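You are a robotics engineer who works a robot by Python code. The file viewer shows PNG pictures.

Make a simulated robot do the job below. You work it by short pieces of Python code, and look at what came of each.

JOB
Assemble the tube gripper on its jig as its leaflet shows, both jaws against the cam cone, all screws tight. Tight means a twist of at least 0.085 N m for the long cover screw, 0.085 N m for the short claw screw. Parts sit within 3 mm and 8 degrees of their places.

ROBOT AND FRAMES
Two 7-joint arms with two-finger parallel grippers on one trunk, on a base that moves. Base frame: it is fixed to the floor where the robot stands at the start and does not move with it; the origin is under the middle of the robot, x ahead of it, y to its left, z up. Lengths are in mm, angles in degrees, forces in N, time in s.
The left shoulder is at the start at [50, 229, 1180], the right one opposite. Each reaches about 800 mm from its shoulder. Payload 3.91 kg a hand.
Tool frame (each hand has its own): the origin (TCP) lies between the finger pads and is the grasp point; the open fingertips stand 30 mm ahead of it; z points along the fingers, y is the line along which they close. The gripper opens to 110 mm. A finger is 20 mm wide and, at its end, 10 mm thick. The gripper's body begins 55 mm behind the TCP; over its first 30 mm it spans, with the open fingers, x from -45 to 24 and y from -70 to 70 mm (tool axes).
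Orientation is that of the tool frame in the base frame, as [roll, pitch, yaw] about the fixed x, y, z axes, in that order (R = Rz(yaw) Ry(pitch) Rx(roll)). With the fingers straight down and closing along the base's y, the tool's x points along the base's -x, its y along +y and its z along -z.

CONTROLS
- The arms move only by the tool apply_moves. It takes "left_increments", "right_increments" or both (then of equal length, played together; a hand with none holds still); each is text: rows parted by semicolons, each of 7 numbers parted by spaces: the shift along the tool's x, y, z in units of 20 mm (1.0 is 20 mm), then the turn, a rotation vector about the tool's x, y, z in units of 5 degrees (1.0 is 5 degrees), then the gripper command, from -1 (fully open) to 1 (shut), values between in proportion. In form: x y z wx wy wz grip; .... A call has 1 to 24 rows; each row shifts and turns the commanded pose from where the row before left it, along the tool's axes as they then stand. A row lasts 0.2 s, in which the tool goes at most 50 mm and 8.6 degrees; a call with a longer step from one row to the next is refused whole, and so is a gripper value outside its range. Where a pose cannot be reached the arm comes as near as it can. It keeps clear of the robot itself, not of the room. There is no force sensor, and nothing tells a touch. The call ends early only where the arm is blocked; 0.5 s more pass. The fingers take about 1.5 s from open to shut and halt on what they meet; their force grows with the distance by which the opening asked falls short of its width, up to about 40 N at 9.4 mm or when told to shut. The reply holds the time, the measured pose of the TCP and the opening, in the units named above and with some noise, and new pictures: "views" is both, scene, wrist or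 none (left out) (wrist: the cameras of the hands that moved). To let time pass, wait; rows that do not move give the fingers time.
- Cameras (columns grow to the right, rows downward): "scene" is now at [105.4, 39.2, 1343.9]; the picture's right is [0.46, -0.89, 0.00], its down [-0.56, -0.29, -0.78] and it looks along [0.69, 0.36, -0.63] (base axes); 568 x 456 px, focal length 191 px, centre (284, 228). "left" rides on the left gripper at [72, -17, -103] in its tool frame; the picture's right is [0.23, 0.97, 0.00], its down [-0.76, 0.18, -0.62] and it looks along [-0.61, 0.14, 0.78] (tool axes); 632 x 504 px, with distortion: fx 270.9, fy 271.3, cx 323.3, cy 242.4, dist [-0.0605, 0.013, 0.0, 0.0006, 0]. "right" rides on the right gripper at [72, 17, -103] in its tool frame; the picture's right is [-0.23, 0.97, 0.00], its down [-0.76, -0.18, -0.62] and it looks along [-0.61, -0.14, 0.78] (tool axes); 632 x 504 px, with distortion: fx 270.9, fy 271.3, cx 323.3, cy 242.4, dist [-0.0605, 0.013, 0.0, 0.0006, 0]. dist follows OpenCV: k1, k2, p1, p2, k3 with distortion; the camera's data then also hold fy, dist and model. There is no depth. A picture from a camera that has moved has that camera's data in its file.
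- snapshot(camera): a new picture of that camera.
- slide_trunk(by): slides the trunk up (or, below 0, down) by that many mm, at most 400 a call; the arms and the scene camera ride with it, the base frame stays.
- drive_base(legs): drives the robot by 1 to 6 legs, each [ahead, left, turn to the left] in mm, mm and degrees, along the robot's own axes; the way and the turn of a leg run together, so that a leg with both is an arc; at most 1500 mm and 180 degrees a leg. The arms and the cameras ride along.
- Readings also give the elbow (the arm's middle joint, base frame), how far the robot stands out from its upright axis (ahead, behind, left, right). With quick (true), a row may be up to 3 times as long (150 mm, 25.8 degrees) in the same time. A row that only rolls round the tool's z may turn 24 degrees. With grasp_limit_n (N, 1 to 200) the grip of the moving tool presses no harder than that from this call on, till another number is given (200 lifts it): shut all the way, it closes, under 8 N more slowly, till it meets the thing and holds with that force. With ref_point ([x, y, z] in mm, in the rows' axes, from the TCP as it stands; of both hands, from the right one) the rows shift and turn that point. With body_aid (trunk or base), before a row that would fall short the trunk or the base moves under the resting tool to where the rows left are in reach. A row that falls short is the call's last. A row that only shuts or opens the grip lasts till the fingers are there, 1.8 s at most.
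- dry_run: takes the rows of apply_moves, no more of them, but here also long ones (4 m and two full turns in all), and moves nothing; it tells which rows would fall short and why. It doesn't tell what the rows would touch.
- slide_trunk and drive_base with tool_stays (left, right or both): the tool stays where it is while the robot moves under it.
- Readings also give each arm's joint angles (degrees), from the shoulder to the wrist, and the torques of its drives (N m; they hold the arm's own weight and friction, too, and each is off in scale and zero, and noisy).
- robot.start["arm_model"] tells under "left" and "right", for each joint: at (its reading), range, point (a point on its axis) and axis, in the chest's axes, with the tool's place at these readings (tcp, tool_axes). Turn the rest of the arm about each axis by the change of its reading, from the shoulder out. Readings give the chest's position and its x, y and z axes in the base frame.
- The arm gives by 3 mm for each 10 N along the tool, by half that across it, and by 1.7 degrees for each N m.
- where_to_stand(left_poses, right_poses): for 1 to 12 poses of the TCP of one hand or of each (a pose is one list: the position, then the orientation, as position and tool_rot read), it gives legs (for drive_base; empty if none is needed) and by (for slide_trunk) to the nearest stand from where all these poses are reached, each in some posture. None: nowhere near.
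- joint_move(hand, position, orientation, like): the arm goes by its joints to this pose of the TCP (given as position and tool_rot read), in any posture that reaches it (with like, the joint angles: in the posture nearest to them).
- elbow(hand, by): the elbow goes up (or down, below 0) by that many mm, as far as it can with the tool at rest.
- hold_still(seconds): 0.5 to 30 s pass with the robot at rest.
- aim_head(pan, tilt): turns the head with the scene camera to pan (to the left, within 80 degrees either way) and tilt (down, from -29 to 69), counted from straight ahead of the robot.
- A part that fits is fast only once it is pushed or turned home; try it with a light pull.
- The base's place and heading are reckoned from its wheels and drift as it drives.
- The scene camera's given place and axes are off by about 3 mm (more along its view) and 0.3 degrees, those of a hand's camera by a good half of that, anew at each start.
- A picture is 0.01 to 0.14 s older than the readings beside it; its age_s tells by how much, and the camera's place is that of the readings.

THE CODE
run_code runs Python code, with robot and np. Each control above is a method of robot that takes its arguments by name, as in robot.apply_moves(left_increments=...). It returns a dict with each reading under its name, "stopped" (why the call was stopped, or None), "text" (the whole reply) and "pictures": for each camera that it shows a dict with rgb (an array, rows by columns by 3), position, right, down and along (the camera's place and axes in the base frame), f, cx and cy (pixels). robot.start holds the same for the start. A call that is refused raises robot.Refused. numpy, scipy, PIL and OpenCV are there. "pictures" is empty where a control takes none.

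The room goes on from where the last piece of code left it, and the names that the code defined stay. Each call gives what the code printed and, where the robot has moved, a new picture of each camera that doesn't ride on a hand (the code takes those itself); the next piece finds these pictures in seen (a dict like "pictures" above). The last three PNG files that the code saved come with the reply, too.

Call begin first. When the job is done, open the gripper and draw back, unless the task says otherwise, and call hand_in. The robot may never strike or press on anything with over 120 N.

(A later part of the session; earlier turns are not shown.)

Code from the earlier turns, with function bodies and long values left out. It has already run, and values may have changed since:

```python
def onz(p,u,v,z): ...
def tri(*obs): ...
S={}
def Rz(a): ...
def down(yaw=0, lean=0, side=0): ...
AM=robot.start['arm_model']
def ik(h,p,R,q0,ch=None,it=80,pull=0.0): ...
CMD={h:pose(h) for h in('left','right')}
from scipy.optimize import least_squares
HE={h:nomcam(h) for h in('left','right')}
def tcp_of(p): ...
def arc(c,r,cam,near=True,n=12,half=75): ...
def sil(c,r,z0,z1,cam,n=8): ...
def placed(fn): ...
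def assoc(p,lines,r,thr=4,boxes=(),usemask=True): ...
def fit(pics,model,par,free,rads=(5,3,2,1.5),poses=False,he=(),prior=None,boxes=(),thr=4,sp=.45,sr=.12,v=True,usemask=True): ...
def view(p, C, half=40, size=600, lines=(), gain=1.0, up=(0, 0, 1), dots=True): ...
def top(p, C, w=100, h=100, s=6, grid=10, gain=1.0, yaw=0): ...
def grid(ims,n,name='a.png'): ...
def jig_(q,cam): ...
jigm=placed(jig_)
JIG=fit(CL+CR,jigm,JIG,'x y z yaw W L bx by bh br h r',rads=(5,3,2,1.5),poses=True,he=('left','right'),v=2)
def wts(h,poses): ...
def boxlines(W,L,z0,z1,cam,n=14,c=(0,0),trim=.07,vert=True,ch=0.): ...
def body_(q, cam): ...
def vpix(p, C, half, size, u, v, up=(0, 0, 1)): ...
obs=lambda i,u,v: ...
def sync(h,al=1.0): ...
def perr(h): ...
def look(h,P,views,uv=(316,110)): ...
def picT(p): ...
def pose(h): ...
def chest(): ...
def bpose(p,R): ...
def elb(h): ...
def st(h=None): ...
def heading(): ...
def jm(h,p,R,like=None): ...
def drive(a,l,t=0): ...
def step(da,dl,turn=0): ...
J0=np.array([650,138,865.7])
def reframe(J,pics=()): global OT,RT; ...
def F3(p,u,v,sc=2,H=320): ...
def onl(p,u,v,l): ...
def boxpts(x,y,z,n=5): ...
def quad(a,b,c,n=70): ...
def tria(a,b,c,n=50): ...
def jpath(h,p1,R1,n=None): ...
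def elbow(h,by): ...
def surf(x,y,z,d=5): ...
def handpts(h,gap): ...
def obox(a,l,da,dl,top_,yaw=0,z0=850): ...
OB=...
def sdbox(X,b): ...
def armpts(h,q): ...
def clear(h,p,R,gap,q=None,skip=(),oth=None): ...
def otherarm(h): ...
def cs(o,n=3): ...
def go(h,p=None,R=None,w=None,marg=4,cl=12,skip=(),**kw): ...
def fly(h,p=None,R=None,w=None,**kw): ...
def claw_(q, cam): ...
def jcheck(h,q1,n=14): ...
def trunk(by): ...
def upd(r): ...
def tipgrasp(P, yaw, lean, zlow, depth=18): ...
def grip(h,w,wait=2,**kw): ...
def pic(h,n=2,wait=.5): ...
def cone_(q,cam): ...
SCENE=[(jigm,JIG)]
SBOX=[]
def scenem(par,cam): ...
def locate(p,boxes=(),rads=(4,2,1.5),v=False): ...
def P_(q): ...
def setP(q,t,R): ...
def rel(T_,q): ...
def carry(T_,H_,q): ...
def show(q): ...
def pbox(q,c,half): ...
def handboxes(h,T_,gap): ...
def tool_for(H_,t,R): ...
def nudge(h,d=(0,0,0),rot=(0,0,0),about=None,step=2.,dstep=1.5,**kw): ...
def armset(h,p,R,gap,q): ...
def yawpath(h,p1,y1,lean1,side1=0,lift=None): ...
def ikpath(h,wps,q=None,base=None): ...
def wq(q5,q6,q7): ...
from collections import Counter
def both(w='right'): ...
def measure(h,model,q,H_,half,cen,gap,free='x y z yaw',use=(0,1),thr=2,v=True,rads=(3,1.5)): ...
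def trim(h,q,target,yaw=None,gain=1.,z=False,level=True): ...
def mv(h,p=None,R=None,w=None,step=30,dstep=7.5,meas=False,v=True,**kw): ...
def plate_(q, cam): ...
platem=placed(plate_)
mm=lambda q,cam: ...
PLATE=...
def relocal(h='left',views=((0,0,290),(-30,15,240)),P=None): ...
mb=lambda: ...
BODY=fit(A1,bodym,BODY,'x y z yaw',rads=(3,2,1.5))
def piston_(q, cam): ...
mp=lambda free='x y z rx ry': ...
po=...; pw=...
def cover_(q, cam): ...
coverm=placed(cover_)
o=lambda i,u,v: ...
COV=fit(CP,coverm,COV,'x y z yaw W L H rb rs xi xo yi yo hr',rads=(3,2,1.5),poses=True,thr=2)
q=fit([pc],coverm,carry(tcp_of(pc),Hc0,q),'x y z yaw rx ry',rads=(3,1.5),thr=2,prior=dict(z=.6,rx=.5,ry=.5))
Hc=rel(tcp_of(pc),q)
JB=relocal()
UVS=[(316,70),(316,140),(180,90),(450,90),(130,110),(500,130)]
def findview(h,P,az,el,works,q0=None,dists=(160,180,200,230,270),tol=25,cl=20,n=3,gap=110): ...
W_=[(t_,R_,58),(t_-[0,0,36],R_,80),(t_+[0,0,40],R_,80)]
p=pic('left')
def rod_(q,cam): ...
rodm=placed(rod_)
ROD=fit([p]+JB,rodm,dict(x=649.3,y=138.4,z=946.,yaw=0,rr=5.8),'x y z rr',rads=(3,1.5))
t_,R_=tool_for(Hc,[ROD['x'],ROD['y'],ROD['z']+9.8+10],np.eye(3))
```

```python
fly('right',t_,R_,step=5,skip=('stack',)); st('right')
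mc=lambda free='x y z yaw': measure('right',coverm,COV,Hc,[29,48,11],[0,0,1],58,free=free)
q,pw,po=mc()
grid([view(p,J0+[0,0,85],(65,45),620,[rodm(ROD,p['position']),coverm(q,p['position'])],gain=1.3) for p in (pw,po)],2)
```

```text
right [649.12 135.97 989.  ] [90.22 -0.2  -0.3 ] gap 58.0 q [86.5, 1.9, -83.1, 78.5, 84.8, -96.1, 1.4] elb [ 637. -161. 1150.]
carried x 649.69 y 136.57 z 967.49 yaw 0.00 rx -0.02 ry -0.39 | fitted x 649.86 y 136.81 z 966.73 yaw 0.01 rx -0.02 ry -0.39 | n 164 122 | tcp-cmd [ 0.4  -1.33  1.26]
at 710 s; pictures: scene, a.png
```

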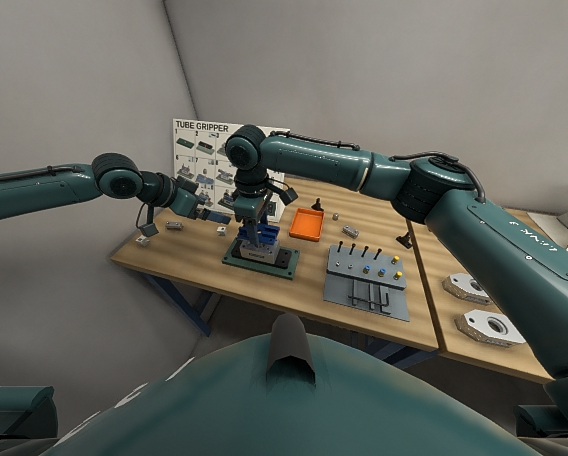

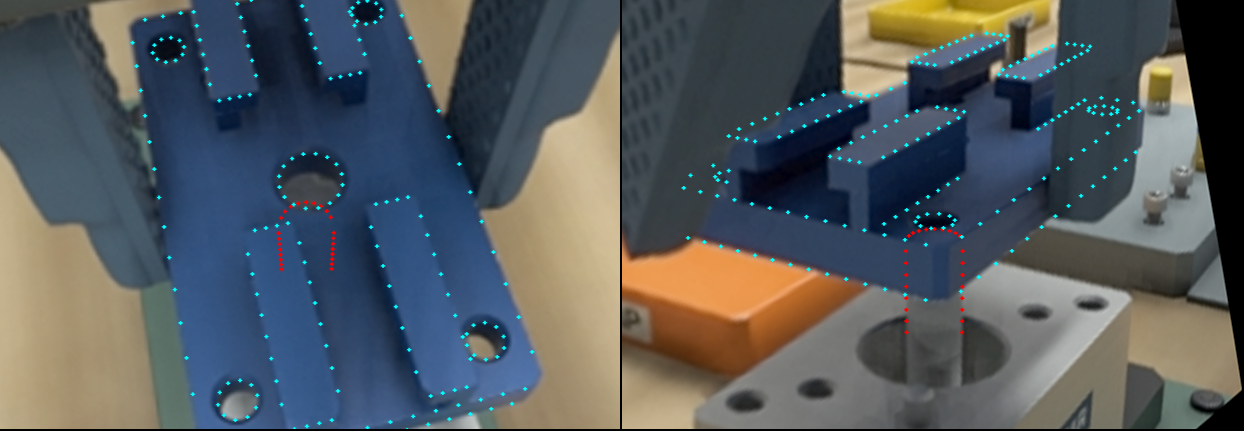

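```python
Hc=rel(tcp_of(pw),q)
def home(h,m,TG,yaw=None,tol=.5,n=5,gain=.7):
    for i in range(n):
        q,pw,po=m()
        if np.hypot(q['x']-TG[0],q['y']-TG[1])<tol and (yaw is None or abs(q['yaw']-yaw)<.6) or i==n-1: return q,pw,po
        trim(h,q,TG,yaw,gain=gain,level=False)
def measure(h,model,q,H_,half,cen,gap,free='x y z yaw',use=(0,1),thr=2,v=True,rads=(3,1.5)):
    pw,po=both(h); q=carry(tcp_of(pw),H_,q); bx=[pbox(q,cen,half)]
    locate(pw,bx); hb=handboxes(h,tcp_of(pw),gap); locate(po,bx+hb)
    q1=carry(tcp_of(pw),H_,q)
    q2=fit([[pw,po][i] for i in use],model,q1,free,rads=rads,thr=thr,boxes=hb[:2],v=False,prior=dict(x=1,y=1,z=1,yaw=1,rx=.7,ry=.7)) if free else q1
    if v: print(show(q2),'| fit-carried',(P_(q2)[0]-P_(q1)[0]).round(1),'| tcp-cmd',(tcp_of(pw)[0]-CMD[h][0]).round(1))
    return q2,pw,po
TG=np.array([ROD['x'],ROD['y'],0])
nudge('right',[-.5,1.1,-8],step=2); q,pw,po=home('right',mc,TG,0.)
for i in range(4):
    nudge('right',[0,0,-5.5],step=1.5); q,pw,po=mc()
    if tcp_of(pw)[0][2]-CMD['right'][0][2]>3.5: break
grid([view(p,J0+[0,0,70],(65,45),620,[coverm(q,p['position'])],gain=1.3) for p in (pw,po)],2)
```

```text
x 649.31 y 137.64 z 958.41 yaw -0.01 rx -0.09 ry -0.36 | fit-carried [-0.1 -0.1  0.5] | tcp-cmd [ 0.4 -1.4  0.5]
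x 649.18 y 137.72 z 958.39 yaw 0.00 rx -0.10 ry -0.35 | fit-carried [-0.1 -0.1  0.5] | tcp-cmd [ 0.4 -1.8  0.4]
x 649.06 y 138.77 z 957.72 yaw 0.00 rx -0.06 ry -0.31 | fit-carried [-0.1 -0.   0.2] | tcp-cmd [ 0.2 -1.3  0. ]
x 650.15 y 138.61 z 953.37 yaw 0.01 rx -0.06 ry -0.28 | fit-carried [-0. -0.  0.] | tcp-cmd [ 1.2 -1.5  1.4]
x 650.06 y 138.53 z 946.18 yaw 0.09 rx -0.00 ry -0.23 | fit-carried [ 0.   0.1 -0.4] | tcp-cmd [ 1.2 -1.7  0.2]
x 649.72 y 138.50 z 941.44 yaw -0.07 rx -0.06 ry -0.30 | fit-carried [ 0.   0.  -0.1] | tcp-cmd [ 0.8 -1.6  0.5]
x 650.05 y 138.55 z 935.90 yaw 0.06 rx -0.01 ry -0.23 | fit-carried [-0.1  0.1 -0.5] | tcp-cmd [ 1.2 -1.7  0.9]
at 720 s; pictures: scene, a.png
```

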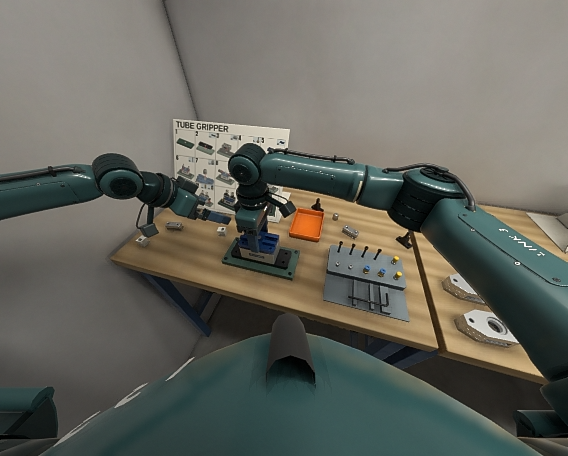

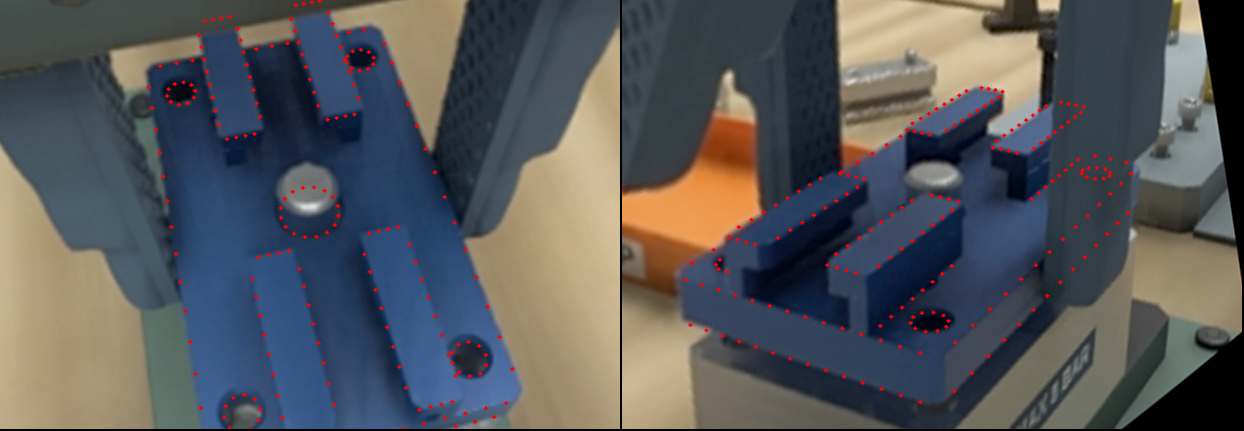

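```python
nudge('right',[-.6,0,-4],step=1); q,pw,po=mc()
nudge('right',[0,0,-5],step=1); q,pw,po=mc()
nudge('right',[0,0,-3],step=1); q,pw,po=mc()
grid([view(p,J0+[0,0,65],(65,45),620,[coverm(q,p['position'])],gain=1.3) for p in (pw,po)],2)
```

```text
x 649.50 y 138.66 z 930.73 yaw 0.03 rx -0.06 ry -0.23 | fit-carried [-0.1  0.   0. ] | tcp-cmd [ 1.3 -1.5 -0.7]
x 649.16 y 138.82 z 929.54 yaw 0.05 rx -0.10 ry -0.29 | fit-carried [-0.1  0.1  0.1] | tcp-cmd [ 0.9 -1.4  3. ]
x 649.16 y 138.83 z 929.54 yaw 0.07 rx -0.01 ry -0.30 | fit-carried [-0.1  0.1  0.1] | tcp-cmd [ 0.9 -1.4  6. ]
at 725 s; pictures: scene, a.png
```

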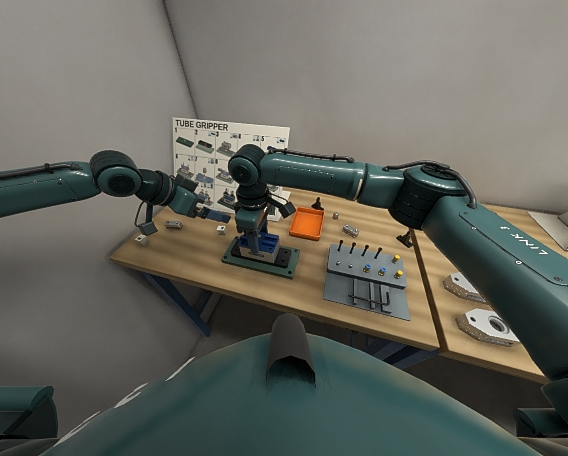

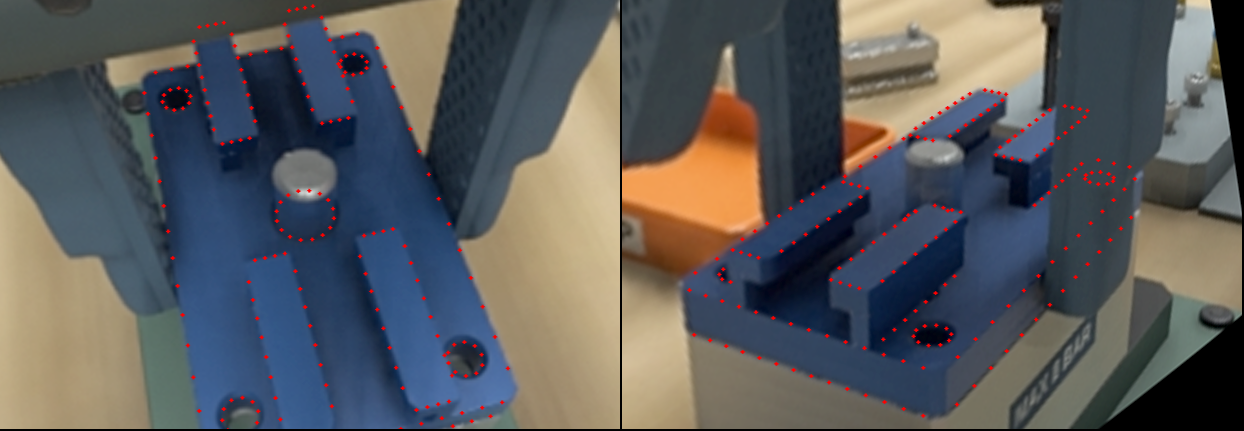

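```python
nudge('right',[0,0,5.5],step=2); grip('right',76); go('right',CMD['right'][0]+[0,0,55],step=8,skip=('stack',)); grip('right',110,wait=0)
COV.update(q); COV.update(nohole=1,rx=0,ry=0,H=10.1)
def bodylow_(q,cam): return boxlines(q['W'],q['L'],-q['H'],0,cam,ch=.8)[4:]
bodylowm=placed(bodylow_)
SBOX[:]=[pbox(PLATE,[0,0,-7.5],[28,84,6]),pbox(BODY,[0,0,-15.5],[28.,46.5,24.5])]
SCENE[:]=[(jigm,JIG),(platem,PLATE),(bodylowm,BODY)]
A1=look('right',[650,138,925],[(90,0,220),(60,20,220)])+[pic('left')]
for p in A1: locate(p)
COV=fit(A1,coverm,COV,'x y z yaw',rads=(2,1.5),thr=2); SCENE.append((coverm,COV))
fly('right',[690,-60,1020],down(60,0))
RP=look('right',[695,-150,885],[(60,0,230),(90,30,230),(0,25,230),(-60,0,230)])
grid([view(p,[695,-150,885],(105,65),620,gain=1.4) for p in RP],2); st('right')
```

```text
x=649.13(0.04) y=138.87(0.05) z=929.55(0.05) yaw=0.09(0.06) | n [187, 221, 199] med px [0.35 0.3  0.3 ]
90 30 too close at 1.00 of the way: upper-rods 7
right [ 709.46 -170.33 1005.9 ] [-60.08  -0.2    0.2 ] gap 109.7 q [79.4, 55.7, -71.3, 111.0, 87.8, -101.0, 129.7] elb [ 584. -439. 1139.]
at 744 s; pictures: scene, a.png
```

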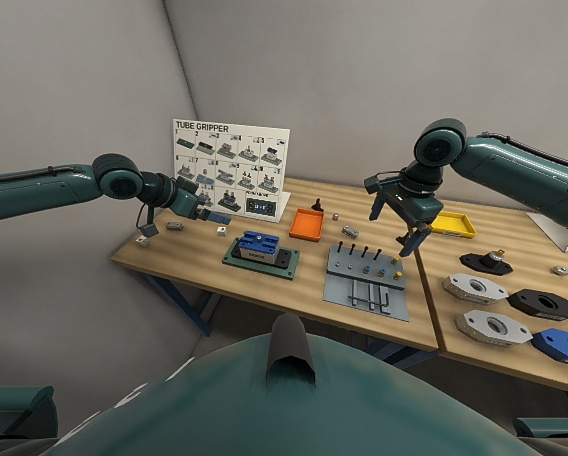

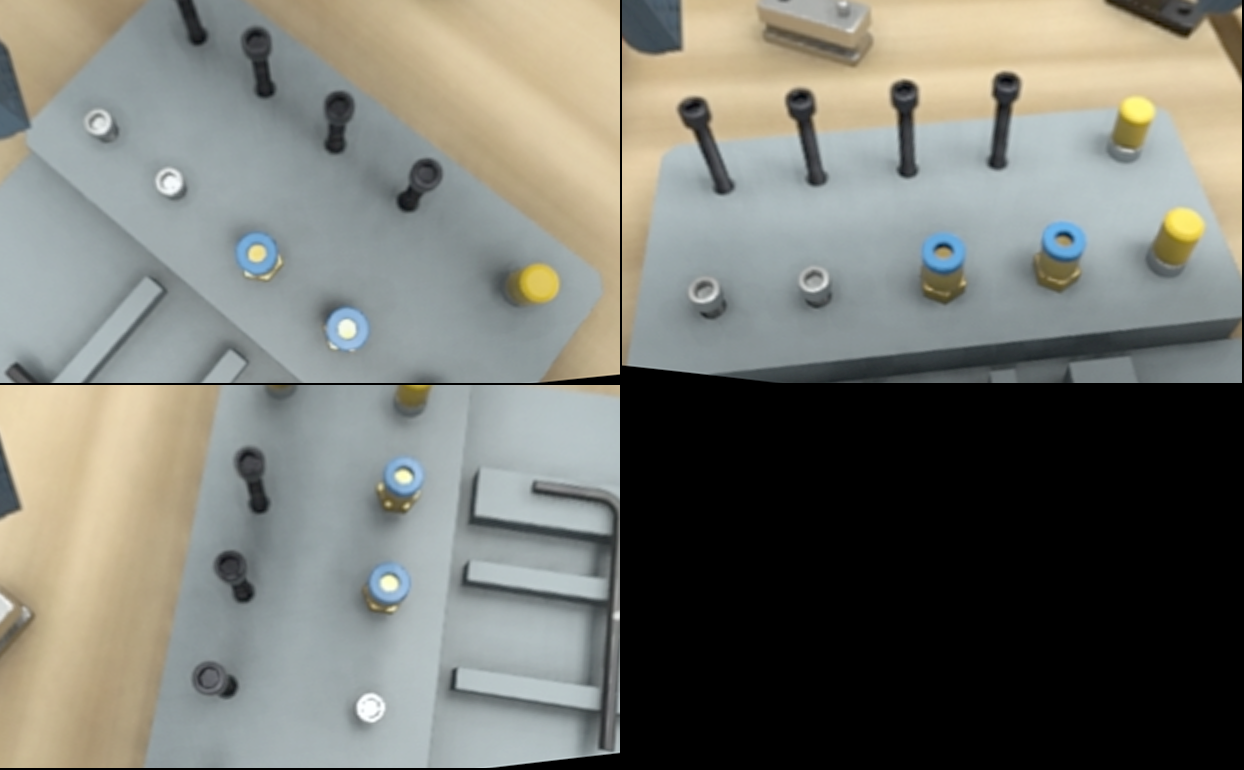

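```python
o=lambda i,u,v: vpix(RP[i],[695,-150,885],(105,65),620,u-622*(i%2),v-385*(i//2))
pts=dict(s2=[(0,256,41),(1,800,99),(2,210,678)],s3=[(0,339,104),(1,904,91),(2,230,566)],s4=[(0,427,173),(1,1006,82),(2,249,460)],h2=[(0,265,89),(1,817,178),(2,228,686)],h4=[(0,408,203),(1,998,163),(2,259,505)],
 k2=[(0,170,182),(1,814,278),(2,370,708)],k1=[(0,97,122),(1,705,290)],f1=[(0,257,254),(1,943,248),(2,389,582)],f2=[(0,347,329),(1,1064,237),(2,403,477)],y1=[(0,539,284),(1,1136,108)])
RK={}
for k,v_ in pts.items(): X,e=tri(*[o(*a) for a in v_]); RK[k]=X; print(k,X,np.abs(e).max())
RK['s1']=onz(*o(1,694,108),RK['s2'][2]); RK['y2']=onz(*o(1,1183,220),RK['y1'][2]); print(RK['s1'],RK['y2'])
OB['rods']=obox(820,-920,560,600,1130)
KYP=look('right',[600,-160,872],[(-60,0,190),(0,0,190),(0,30,190),(80,0,190)])
grid([view(p,[600,-160,872],(68,42),620,gain=1.4) for p in KYP],2); st('right')
```

```text
s2 [ 717.62 -109.82  911.01] 0.5
s3 [ 717.86 -143.51  910.78] 0.6
s4 [ 717.87 -177.68  910.95] 0.7
h2 [ 717.43 -109.99  870.19] 0.5
h4 [ 717.9  -177.91  868.42] 0.5
k2 [ 668.12 -109.81  880.8 ] 0.7
k1 [667.24 -76.04 882.04] 0.0
f1 [ 668.02 -150.76  890.93] 1.2
f2 [ 667.97 -188.32  890.48] 0.9
y1 [ 716.48 -225.85  894.16] 0.5
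[717.55 -75.97 911.01] [ 667.85 -225.8   894.16]
-60 0 too close at 0.67 of the way: fing-screws 10
0 30 right hand would fall short: row 2 (row 2: joint 4 at its end (1 is at the shoulder); short by 18.0 
right [ 608.48 -127.61  953.7 ] [80.42  0.2  -0.1 ] gap 109.7 q [76.5, 52.9, -79.8, 129.4, 83.2, -94.4, 10.6] elb [ 591. -426. 1124.]
at 752 s; pictures: scene, a.png
```

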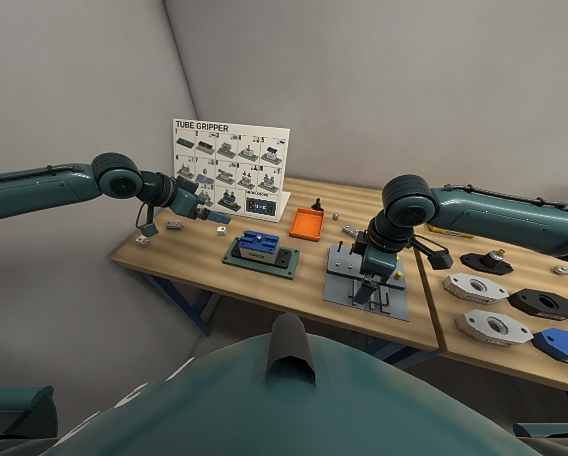

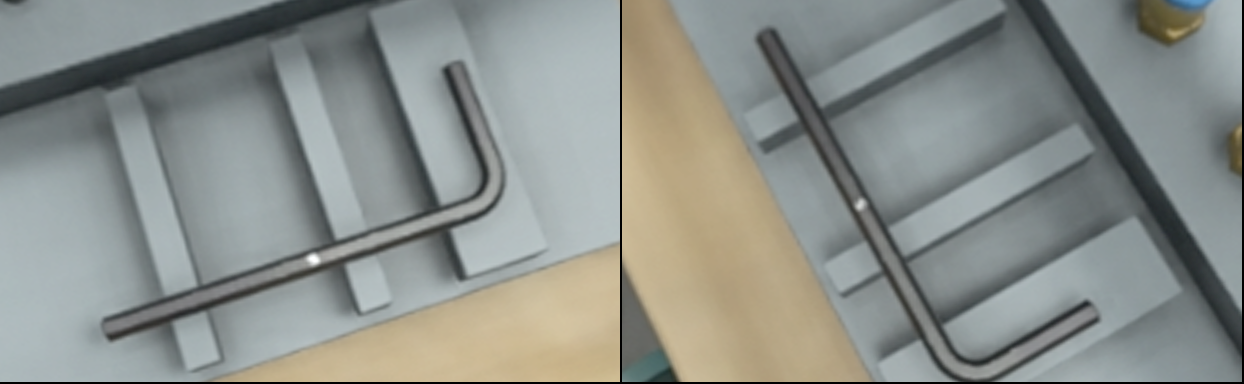

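```python
OB['screws']=obox(717.7,-127,12,114,911.5); OB['rack']=obox(693,-152,85,190,895)
fly('right',[650,-100,1000],down(40,0),w=20)
def pick_screw(k,off):
    c=RK[k]; pg=np.array([c[0]+off-.5,c[1],c[2]-7.5+30]); Rg=down(0)
    fly('right',pg+[0,0,25],Rg,w=20,step=20,skip=('screws',)); go('right',pg,step=5,cl=5,skip=('screws',)); pa=pic('right')
    g=grip('right',0,grasp_limit_n=20); pb=pic('right'); print('gap',g)
    go('right',pg+[0,0,25],step=4,cl=5,skip=('screws',)); go('right',pg+[0,0,75],step=12,cl=5,skip=('screws',)); pc=pic('right')
    return pa,pb,pc
ps_=pick_screw('s1',-5.5)
grid([view(p,p['tcp'][0]+[5,0,-50],(30,42),400,gain=1.6) for p in ps_],3)
```

```text
gap 8.4
at 764 s; pictures: scene, a.png
```

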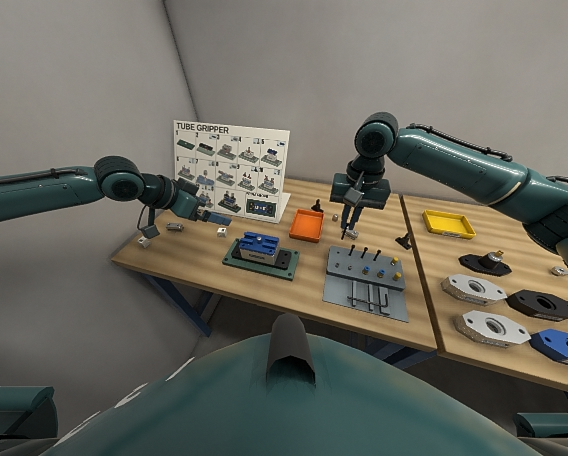

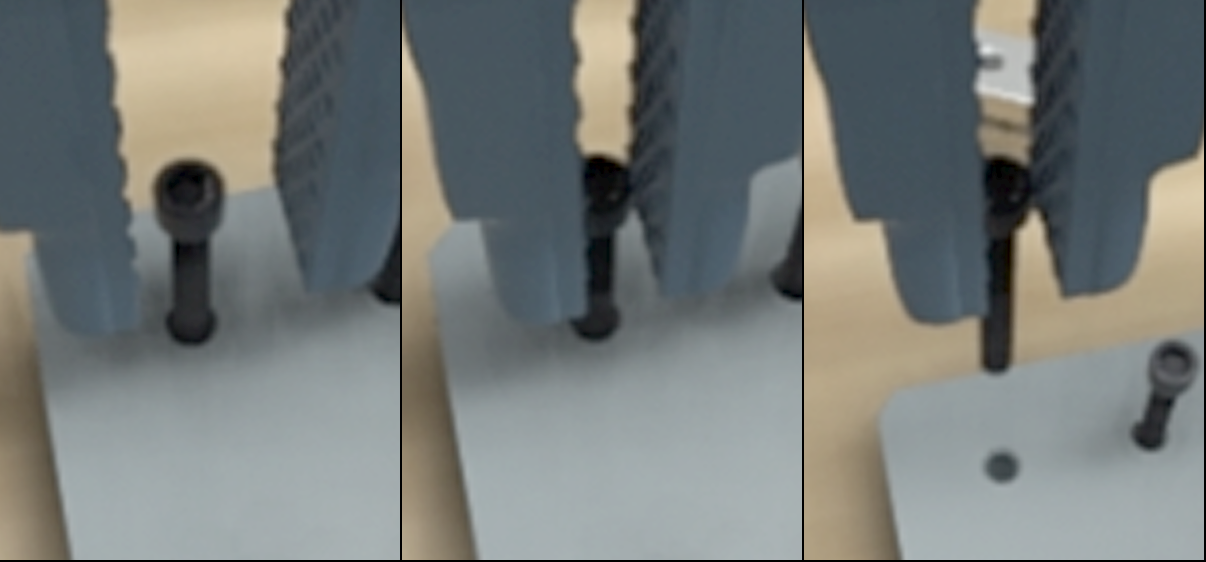

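```python
def screw_(q,cam):  # origin: the tip
    z=np.zeros(2); return sil(z,q['r'],1.5,q['Ls']-3,cam,16)+[arc(np.array([0,0,.4]),q['r']-.3,cam,True,6,55)]
screwm=placed(screw_)
SCR=dict(x=0,y=0,z=0,yaw=0,r=2.6,Ls=52.)
def hole(sx,sy): t,R=P_(COV); return t+R@[sx*21.6,sy*38.05,0]
Hs=rel((np.array([0,0,0.]),down(0)),dict(SCR,x=5.5,y=0,z=-22.5-58))
HP_=hole(-1,-1); t_,R_=tool_for(Hs,HP_+[0,0,22],np.eye(3))
fly('right',[660,10,1045],down(0)); fly('right',t_,R_,step=20); st('right')
pw,po=both('right'); locate(pw); hb=handboxes('right',tcp_of(pw),9); locate(po,hb)
q=carry(tcp_of(pw),Hs,SCR)
grid([view(p,P_(q)[0]+[0,0,18],(40,45),500,[screwm(q,p['position'])],gain=1.6) for p in (pw,po)],2)
```

```text
right [ 623.43  101.18 1030.9 ] [ 0.02 -0.    0.1 ] gap 8.4 q [89.7, 8.1, -79.9, 90.7, 89.8, -100.0, 98.0] elb [ 644. -194. 1169.]
at 770 s; pictures: scene, a.png
```

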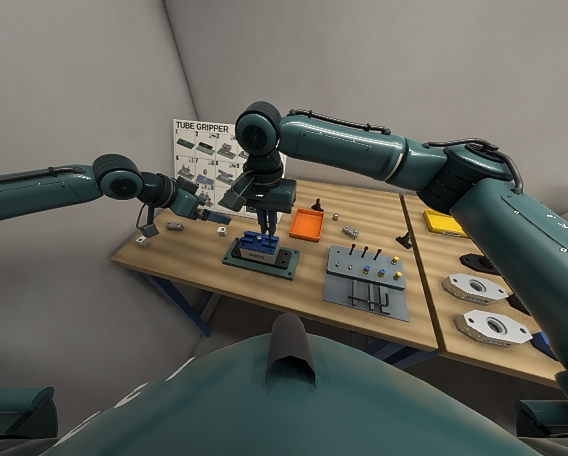

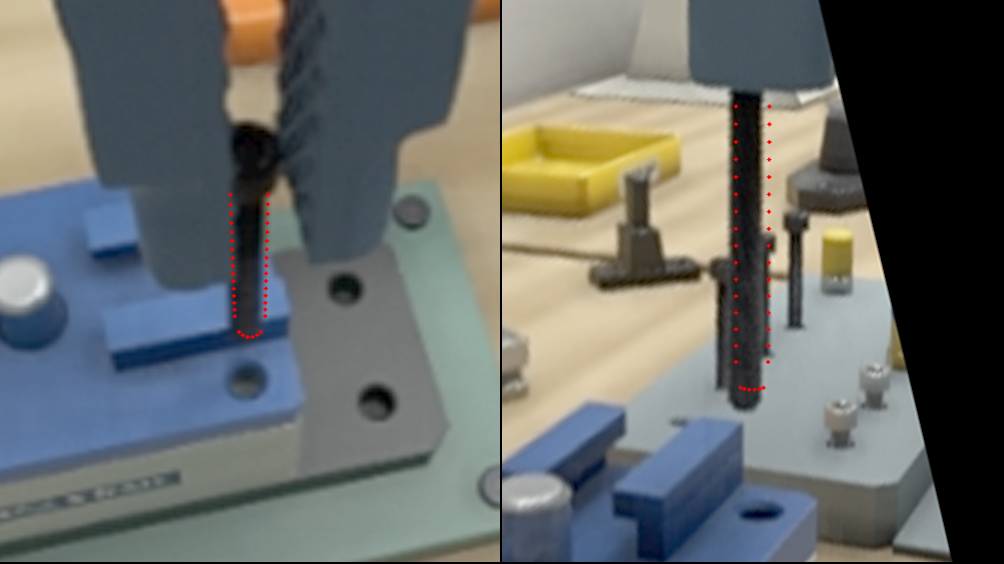

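```python
q['z']-=3; q['x']+=1; q['r']=2.4; q['Ls']=54.
q=fit([pw,po],screwm,q,'x y z rx ry r',rads=(3,2,1.5),boxes=hb[:2],prior=dict(rx=1,ry=1)); SCR.update(r=q['r'],Ls=54.); Hs=rel(tcp_of(pw),q); print(Hs[0])
ms=lambda free='x y z': measure('right',screwm,SCR,Hs,[3,3,32],[0,0,30],9,free=free,rads=(2,1.5))
nudge('right',(HP_+[0,0,4]-P_(q)[0])+(tcp_of(pw)[0]-CMD['right'][0])*.3,step=4)
q,pw,po=home('right',ms,HP_,tol=.55); p1=po; print('hole',HP_)
nudge('right',[0,0,-9],step=1.5); q,pw,po=ms('')
grid([view(p,HP_+[0,0,12],(25,28),400,gain=1.6) for p in (p1,po,pw)],3)
```

```text
x=630.22(0.18) y=100.63(0.26) z=947.61(0.23) rx=0.05(0.90) ry=0.10(0.42) r=2.45(0.06) | n [10, 37] med px [0.32 0.17]
[-6.2   0.69 83.92]
x 626.82 y 98.22 z 934.04 yaw -0.04 rx 0.11 ry 0.11 | fit-carried [-0.1 -0.2 -0.1] | tcp-cmd [ 0.4 -2.9  0.2]
x 627.72 y 100.54 z 935.23 yaw -0.01 rx 0.07 ry 0.10 | fit-carried [-0.2  0.  -0.1] | tcp-cmd [ 0.9 -2.5  1.4]
hole [627.59 100.79 929.55]
x 628.44 y 100.44 z 924.89 yaw -0.02 rx 0.11 ry 0.10 | fit-carried [0. 0. 0.] | tcp-cmd [ 1.4 -2.6 -0. ]
at 774 s; pictures: scene, a.png
```

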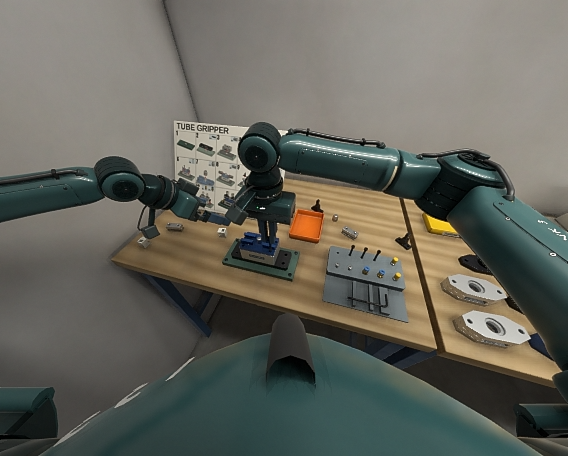

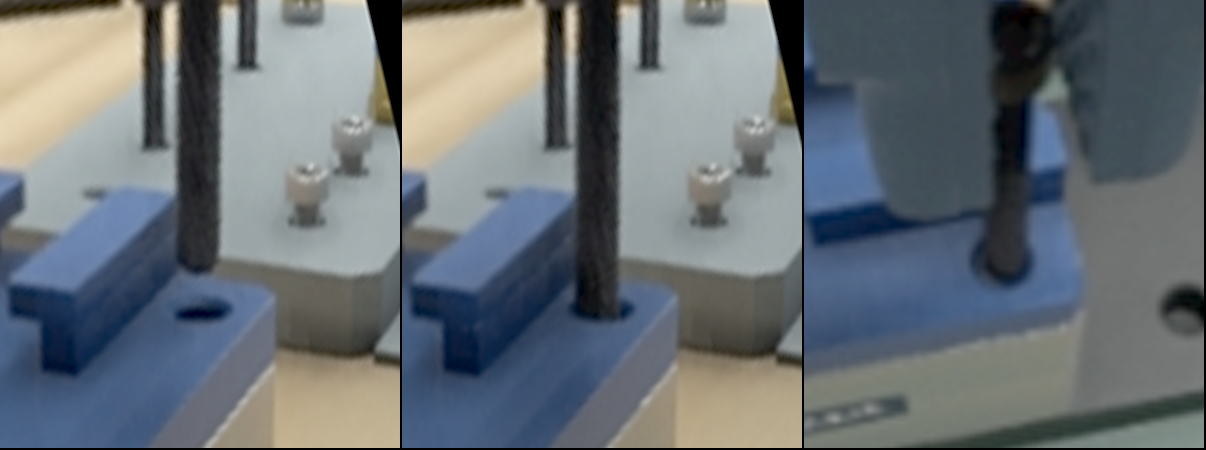

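```python
nudge('right',[-.7,.2,-10],step=2); q,pw,po=ms('')
nudge('right',[0,0,-30],step=3); q,pw,po=ms('')
for i in range(3):
    nudge('right',[0,0,-3],step=1); q,pw,po=ms('')
    if tcp_of(pw)[0][2]-CMD['right'][0][2]>2.8: break
grid([view(p,HP_+[0,0,8],(25,25),500,gain=1.6) for p in (po,pw)],2)
```

```text
x 626.98 y 99.67 z 915.29 yaw -0.06 rx 0.03 ry 0.17 | fit-carried [0. 0. 0.] | tcp-cmd [ 0.8 -3.5  0.4]
x 626.87 y 99.92 z 885.44 yaw -0.14 rx 0.05 ry 0.16 | fit-carried [0. 0. 0.] | tcp-cmd [ 0.6 -3.2  0.5]
x 627.49 y 100.68 z 881.88 yaw -0.10 rx -0.03 ry 0.20 | fit-carried [0. 0. 0.] | tcp-cmd [ 1.3 -2.4 -0. ]
x 627.65 y 101.02 z 880.26 yaw -0.19 rx 0.05 ry 0.02 | fit-carried [0. 0. 0.] | tcp-cmd [ 1.2 -2.1  1.3]
x 627.68 y 100.99 z 880.22 yaw -0.14 rx 0.05 ry 0.02 | fit-carried [0. 0. 0.] | tcp-cmd [ 1.2 -2.2  4.3]
at 784 s; pictures: scene, a.png
```

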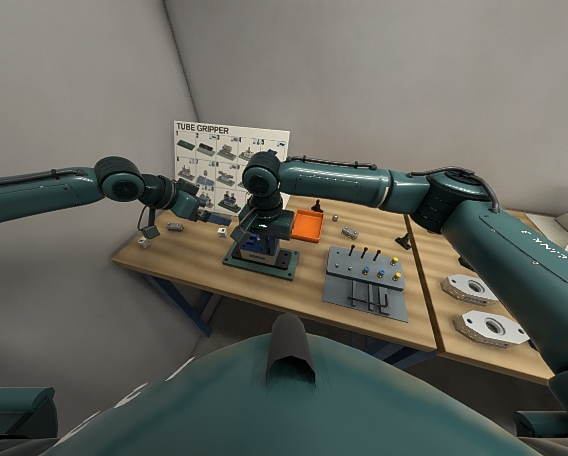

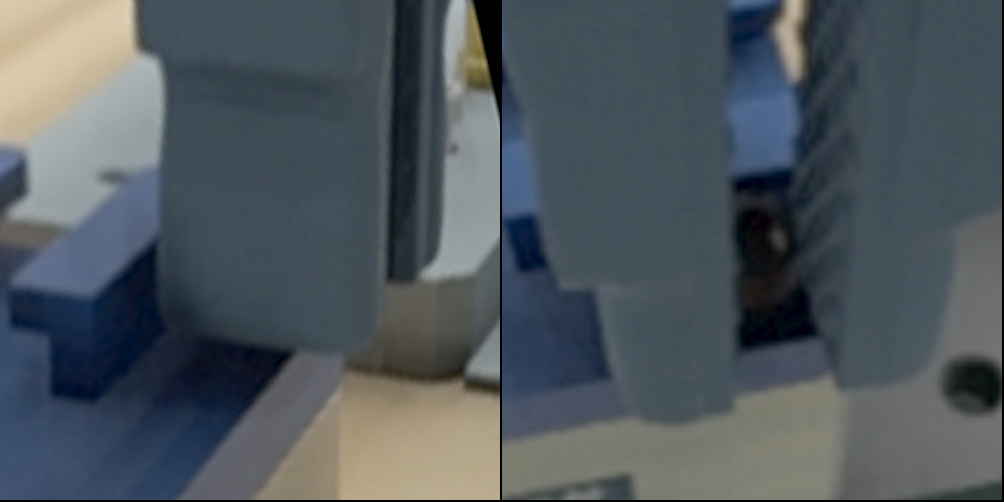

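```python
nudge('right',[0,0,3.5],step=2); grip('right',20); go('right',CMD['right'][0]+[0,0,45],step=6,skip=('stack',),cl=5)
pw,po=both('right'); locate(pw); locate(po,handboxes('right',tcp_of(pw),20))
ims=[view(p,HP_+[0,0,6],(22,22),400,gain=1.6) for p in (po,pw)]
def put_screw(k,sx,sy):
    global Hs,HP_
    fly('right',[680,-20,1030],down(0))
    ps_=pick_screw(k,5.5*sx)
    Hs=rel((np.zeros(3),down(0)),dict(SCR,x=-5.5*sx+.7,y=.5,z=-83.9))
    HP_=hole(sx,sy); t_,R_=tool_for(Hs,HP_+[0,0,20],np.eye(3))
    fly('right',[670,10,1045],down(0)); fly('right',t_+[0,0,10],R_,step=20); fly('right',t_,R_,step=4)
    pw,po=both('right'); locate(pw); hb=handboxes('right',tcp_of(pw),9); locate(po,hb)
    q=carry(tcp_of(pw),Hs,SCR); q=fit([pw,po],screwm,q,'x y z rx ry',rads=(3,2,1.5),boxes=hb[:2],prior=dict(x=2,y=2,z=1.5,rx=1,ry=1)); Hs=rel(tcp_of(pw),q); print(Hs[0])
    return q,pw,po
q,pw,po=put_screw('s2',1,-1)
grid(ims+[view(p,P_(q)[0]+[0,0,10],(35,35),400,[screwm(q,p['position'])],gain=1.6) for p in (pw,po)],2)
```

```text
gap 8.5
x=669.37(0.19) y=100.63(0.22) z=949.78(0.23) rx=0.50(0.45) ry=0.02(0.39) | n [33, 38] med px [0.29 0.12]
[ 5.28  1.08 84.92]
at 805 s; pictures: scene, a.png
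```

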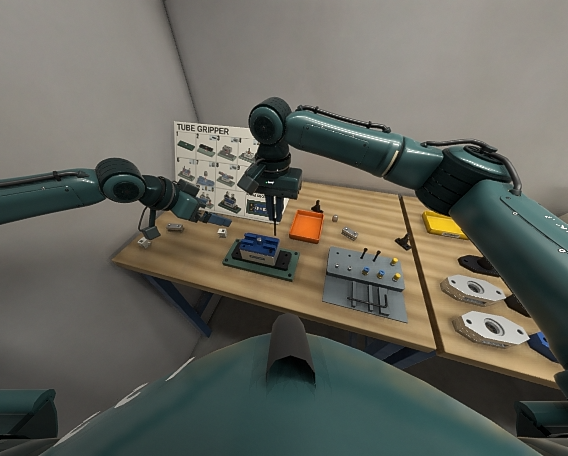

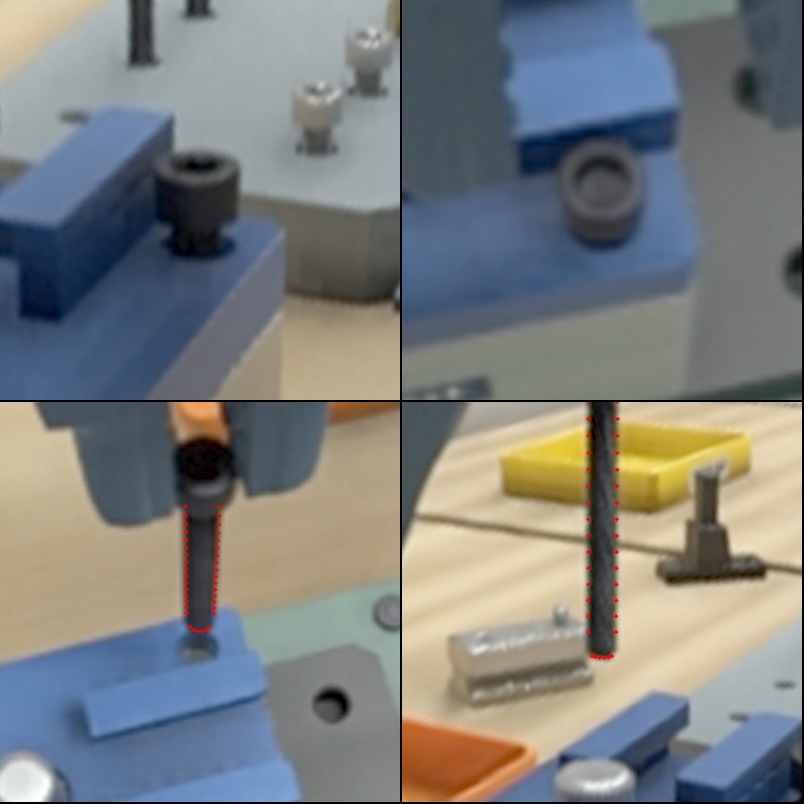

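```python
def lag(h,pw): return tcp_of(pw)[0][2]-CMD[h][0][2]
def feed_screw(q,pw):
    nudge('right',HP_+[0,0,4]-P_(q)[0],step=4)
    q,pw,po=home('right',ms,HP_,tol=.55,n=6); l0=lag('right',pw); p1=po
    nudge('right',[0,0,-(q['z']-HP_[2])-3.5],step=1.5); q,pw,po=ms('x y'); p2=po
    if lag('right',pw)-l0>1.8 or np.hypot(*(P_(q)[0]-HP_)[:2])>1.6: 
        grid([view(p,HP_+[0,0,12],(25,28),400,gain=1.6) for p in (p1,po,pw)],3); raise Exception('did not enter')
    nudge('right',np.r_[(HP_-P_(q)[0])[:2]*.5,-12],step=2); q,pw,po=ms('')
    if lag('right',pw)-l0>2.5: raise Exception('stuck at the body')
    nudge('right',[0,0,884-q['z']],step=3); q,pw,po=ms('')
    for i in range(4):
        nudge('right',[0,0,-3],step=1); q,pw,po=ms('')
        if lag('right',pw)-l0>2.8 or q['z']<877.5: break
    nudge('right',[0,0,lag('right',pw)-.7],step=2); grip('right',20); go('right',CMD['right'][0]+[0,0,45],step=6,skip=('stack',),cl=5)
    pw,po=both('right'); locate(pw); locate(po,handboxes('right',tcp_of(pw),20))
    return [view(p,HP_+[0,0,6],(22,22),300,gain=1.6) for p in (po,pw)]
ims=feed_screw(q,pw)
q,pw,po=put_screw('s3',1,1)
grid(ims+[view(p,P_(q)[0]+[0,0,10],(35,35),300,[screwm(q,p['position'])],gain=1.6) for p in (pw,po)],4)
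```

```text
x 670.66 y 100.37 z 933.41 yaw -0.55 rx 0.49 ry 0.05 | fit-carried [ 0.   0.  -0.8] | tcp-cmd [-0.7 -1.   1.9]
x 670.94 y 100.33 z 926.64 yaw -0.54 rx 0.52 ry 0.07 | fit-carried [ 0.2 -0.1  0. ] | tcp-cmd [-0.6 -1.   1.6]
x 670.62 y 100.83 z 913.68 yaw -0.54 rx 0.48 ry 0.07 | fit-carried [0. 0. 0.] | tcp-cmd [-0.6 -0.7  0.7]
x 670.36 y 99.96 z 883.25 yaw -0.51 rx 0.46 ry 0.01 | fit-carried [0. 0. 0.] | tcp-cmd [-1.  -1.6 -0.1]
x 670.29 y 101.55 z 880.19 yaw -0.26 rx 0.58 ry -0.12 | fit-carried [0. 0. 0.] | tcp-cmd [-1.2 -0.1 -0.1]
x 670.37 y 101.58 z 880.16 yaw -0.36 rx 0.59 ry -0.22 | fit-carried [0. 0. 0.] | tcp-cmd [-1.3 -0.1  2.9]
x 670.34 y 101.54 z 880.13 yaw -0.28 rx 0.52 ry -0.19 | fit-carried [0. 0. 0.] | tcp-cmd [-1.3 -0.1  5.8]
gap 8.5
x=671.34(0.20) y=174.24(0.19) z=949.08(0.23) rx=-0.18(0.41) ry=-0.31(0.87) | n [31, 13] med px [0.23 0.05]
[ 4.59  0.28 82.44]
at 843 s; pictures: scene, a.png
```

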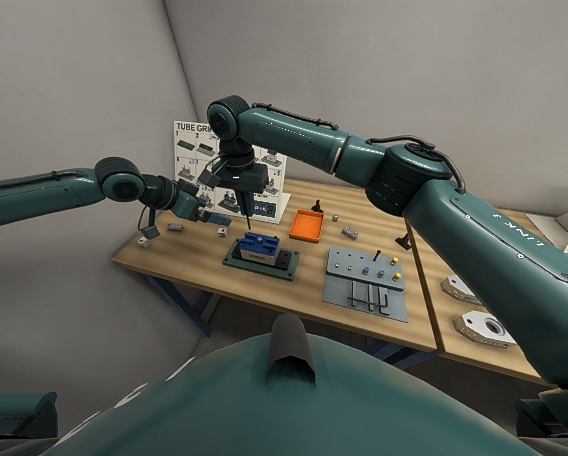

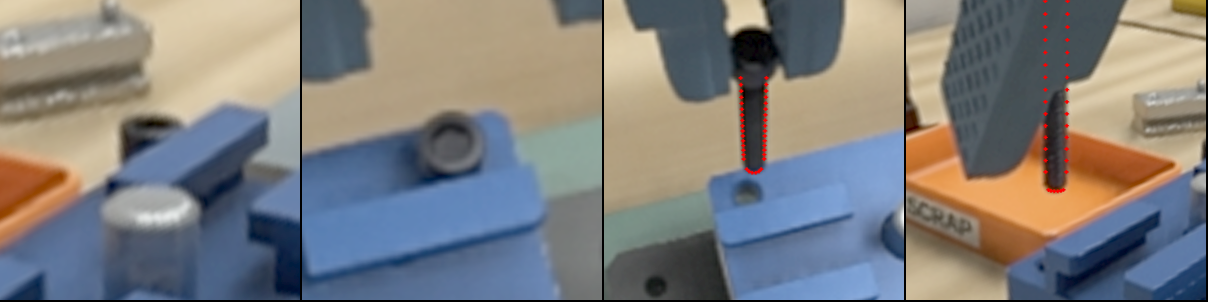

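```python
fly('left',CMD['left'][0]+[10,40,-5],down(-38,42),step=15)
for dz in(0,-35,-72): print(cs(clear('right',CMD['right'][0]+[0,2.5,dz],CMD['right'][1],20,S['right_joint angles'],('stack',),otherarm('right')),2))
pw,po=both('right'); locate(pw); hb=handboxes('right',tcp_of(pw),9); locate(po,hb)
q=carry(tcp_of(pw),Hs,SCR); q=fit([pw,po],screwm,q,'x y z rx ry',rads=(3,2,1.5),boxes=hb[:2],prior=dict(x=2,y=2,z=1.5,rx=1,ry=1)); Hs=rel(tcp_of(pw),q); print(Hs[0])
grid([view(p,P_(q)[0]+[0,0,10],(35,35),400,[screwm(q,p['position'])],gain=1.6) for p in (pw,po)],2)
```

```text
body-other arm 60, fing-other arm 61
body-other arm 50, fing-other arm 54
body-other arm 42, fing-boss 44
x=671.35(0.23) y=174.18(0.19) z=948.99(0.25) rx=-0.15(0.46) ry=-0.46(0.96) | n [31, 6] med px [0.2  0.11]
[ 4.57  0.3  82.51]
at 846 s; pictures: scene, a.png
```

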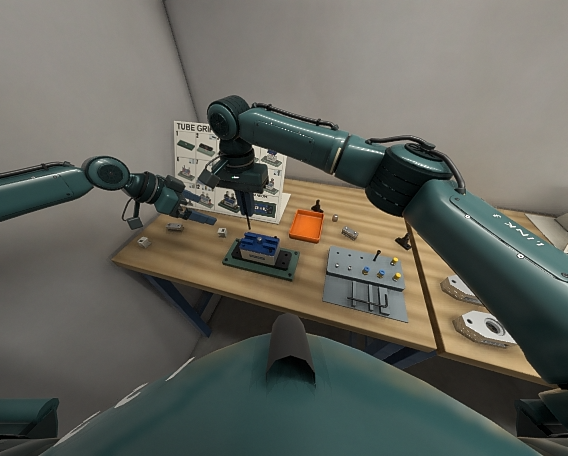

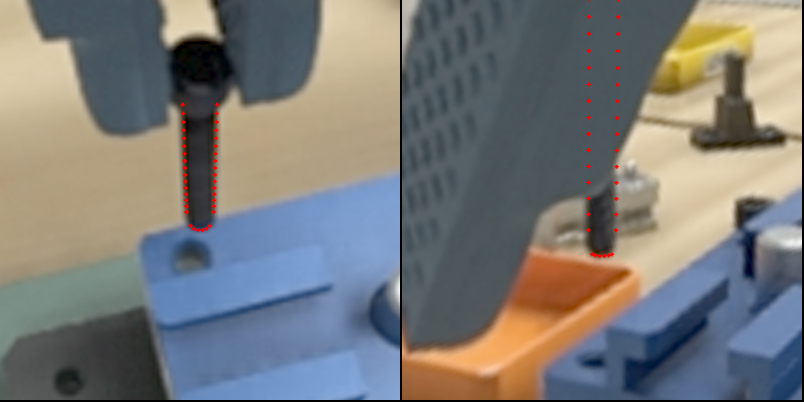

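```python
grip('left',4); fly('left',CMD['left'][0]+[0,-25,0],down(-32,42),step=15)
pw,po=both('right'); locate(pw); hb=handboxes('right',tcp_of(pw),9); locate(po,hb)
q=carry(tcp_of(pw),Hs,SCR); q=fit([pw,po],screwm,q,'x y z rx ry',rads=(3,2,1.5),boxes=hb[:2],prior=dict(x=2,y=2,z=1.5,rx=1,ry=1)); Hs=rel(tcp_of(pw),q); print(Hs[0])
ims=feed_screw(q,pw)
q,pw,po=put_screw('s4',-1,1)
grid(ims+[view(p,P_(q)[0]+[0,0,10],(35,35),300,[screwm(q,p['position'])],gain=1.6) for p in (pw,po)],4)
```

```text
x=671.40(0.17) y=174.32(0.18) z=948.93(0.22) rx=-0.04(0.40) ry=-0.02(0.38) | n [31, 38] med px [0.23 0.13]
[ 4.52  0.32 82.57]
x 670.91 y 176.69 z 932.86 yaw 0.09 rx -0.10 ry -0.01 | fit-carried [-0.1  0.1  0.1] | tcp-cmd [ 0.4 -1.7 -2. ]
x 669.98 y 176.22 z 925.46 yaw 0.06 rx -0.11 ry 0.05 | fit-carried [-0.1  0.   0. ] | tcp-cmd [-0.4 -2.1 -2.5]
x 670.37 y 177.64 z 914.64 yaw 0.05 rx -0.13 ry 0.05 | fit-carried [0. 0. 0.] | tcp-cmd [-0.5 -1.  -1.3]
x 670.87 y 177.25 z 882.38 yaw -0.01 rx -0.13 ry 0.06 | fit-carried [0. 0. 0.] | tcp-cmd [ 0.  -1.4 -2.9]
x 670.71 y 176.34 z 880.09 yaw 0.06 rx 0.09 ry 0.20 | fit-carried [0. 0. 0.] | tcp-cmd [ 0.1 -2.6 -2.2]
x 670.80 y 176.34 z 880.10 yaw -0.03 rx 0.11 ry 0.09 | fit-carried [0. 0. 0.] | tcp-cmd [ 0.  -2.6  0.8]
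gap 8.6
x=627.05(0.23) y=177.13(0.34) z=952.57(0.23) rx=-0.14(0.92) ry=0.35(0.51) | n [10, 23] med px [0.38 0.27]
[-4.51  3.06 82.38]
at 886 s; pictures: scene, a.png
```

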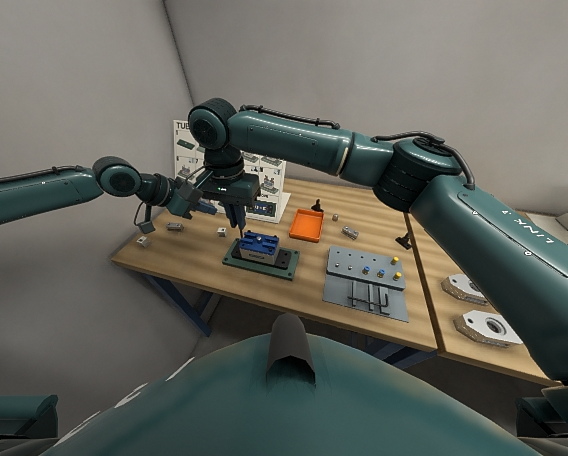

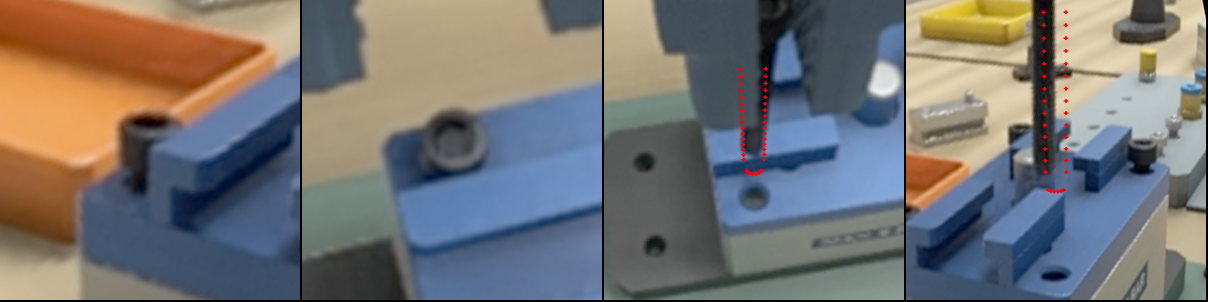

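```python
C_=P_(q)[0]+[0,0,28]
grid([view(p,C_,(32,42),560,gain=1.8) for p in (pw,po)],2)
print(S['right_finger_gap'])
```

```text
8.6
at 886 s; pictures: a.png
```

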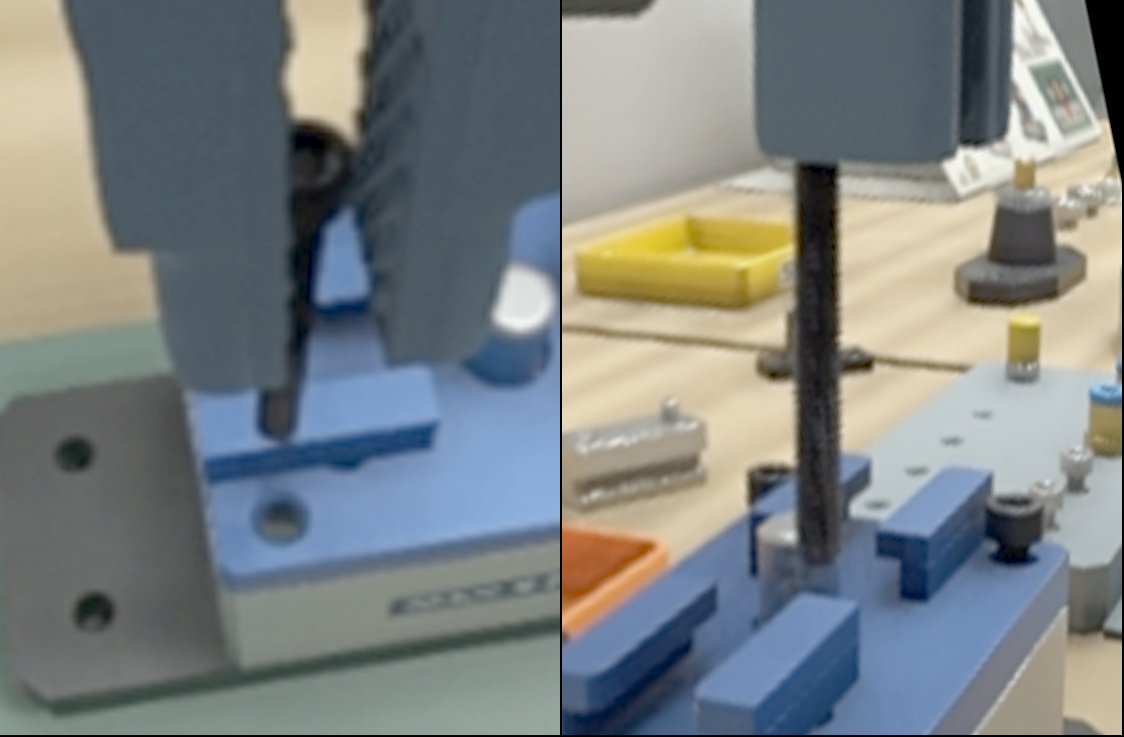

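```python
tip,e=tri(vpix(pw,C_,(32,42),560,278,428),vpix(po,C_,(32,42),560,819-562,556)); print(tip,e)
T_=tcp_of(pw); print('tip in hand',T_[1].T@(tip-T_[0]))
q=dict(q,x=tip[0],y=tip[1],z=tip[2],rx=3.,ry=0)
q=fit([pw,po],screwm,q,'x y z rx ry',rads=(2,1.5,1.5),usemask=False,boxes=hb[:2]+handboxes('left',tcp_of(po),4),prior=dict(x=1,y=1,z=1,rx=3,ry=3)); print(rel(T_,q)[0])
grid([view(p,C_,(32,42),400,[screwm(q,p['position'])],gain=1.8) for p in (pw,po)],2)
```

```text
[629.96 176.87 957.02] [array([0. , 0.1]), array([-0.1, -0.1])]
tip in hand [-7.43  2.82 77.94]
x=630.18(0.15) y=176.96(0.21) z=956.34(0.22) rx=3.10(0.45) ry=1.28(0.31) | n [25, 38] med px [0.19 0.15]
[-7.65  2.91 78.61]
at 886 s; pictures: a.png
```

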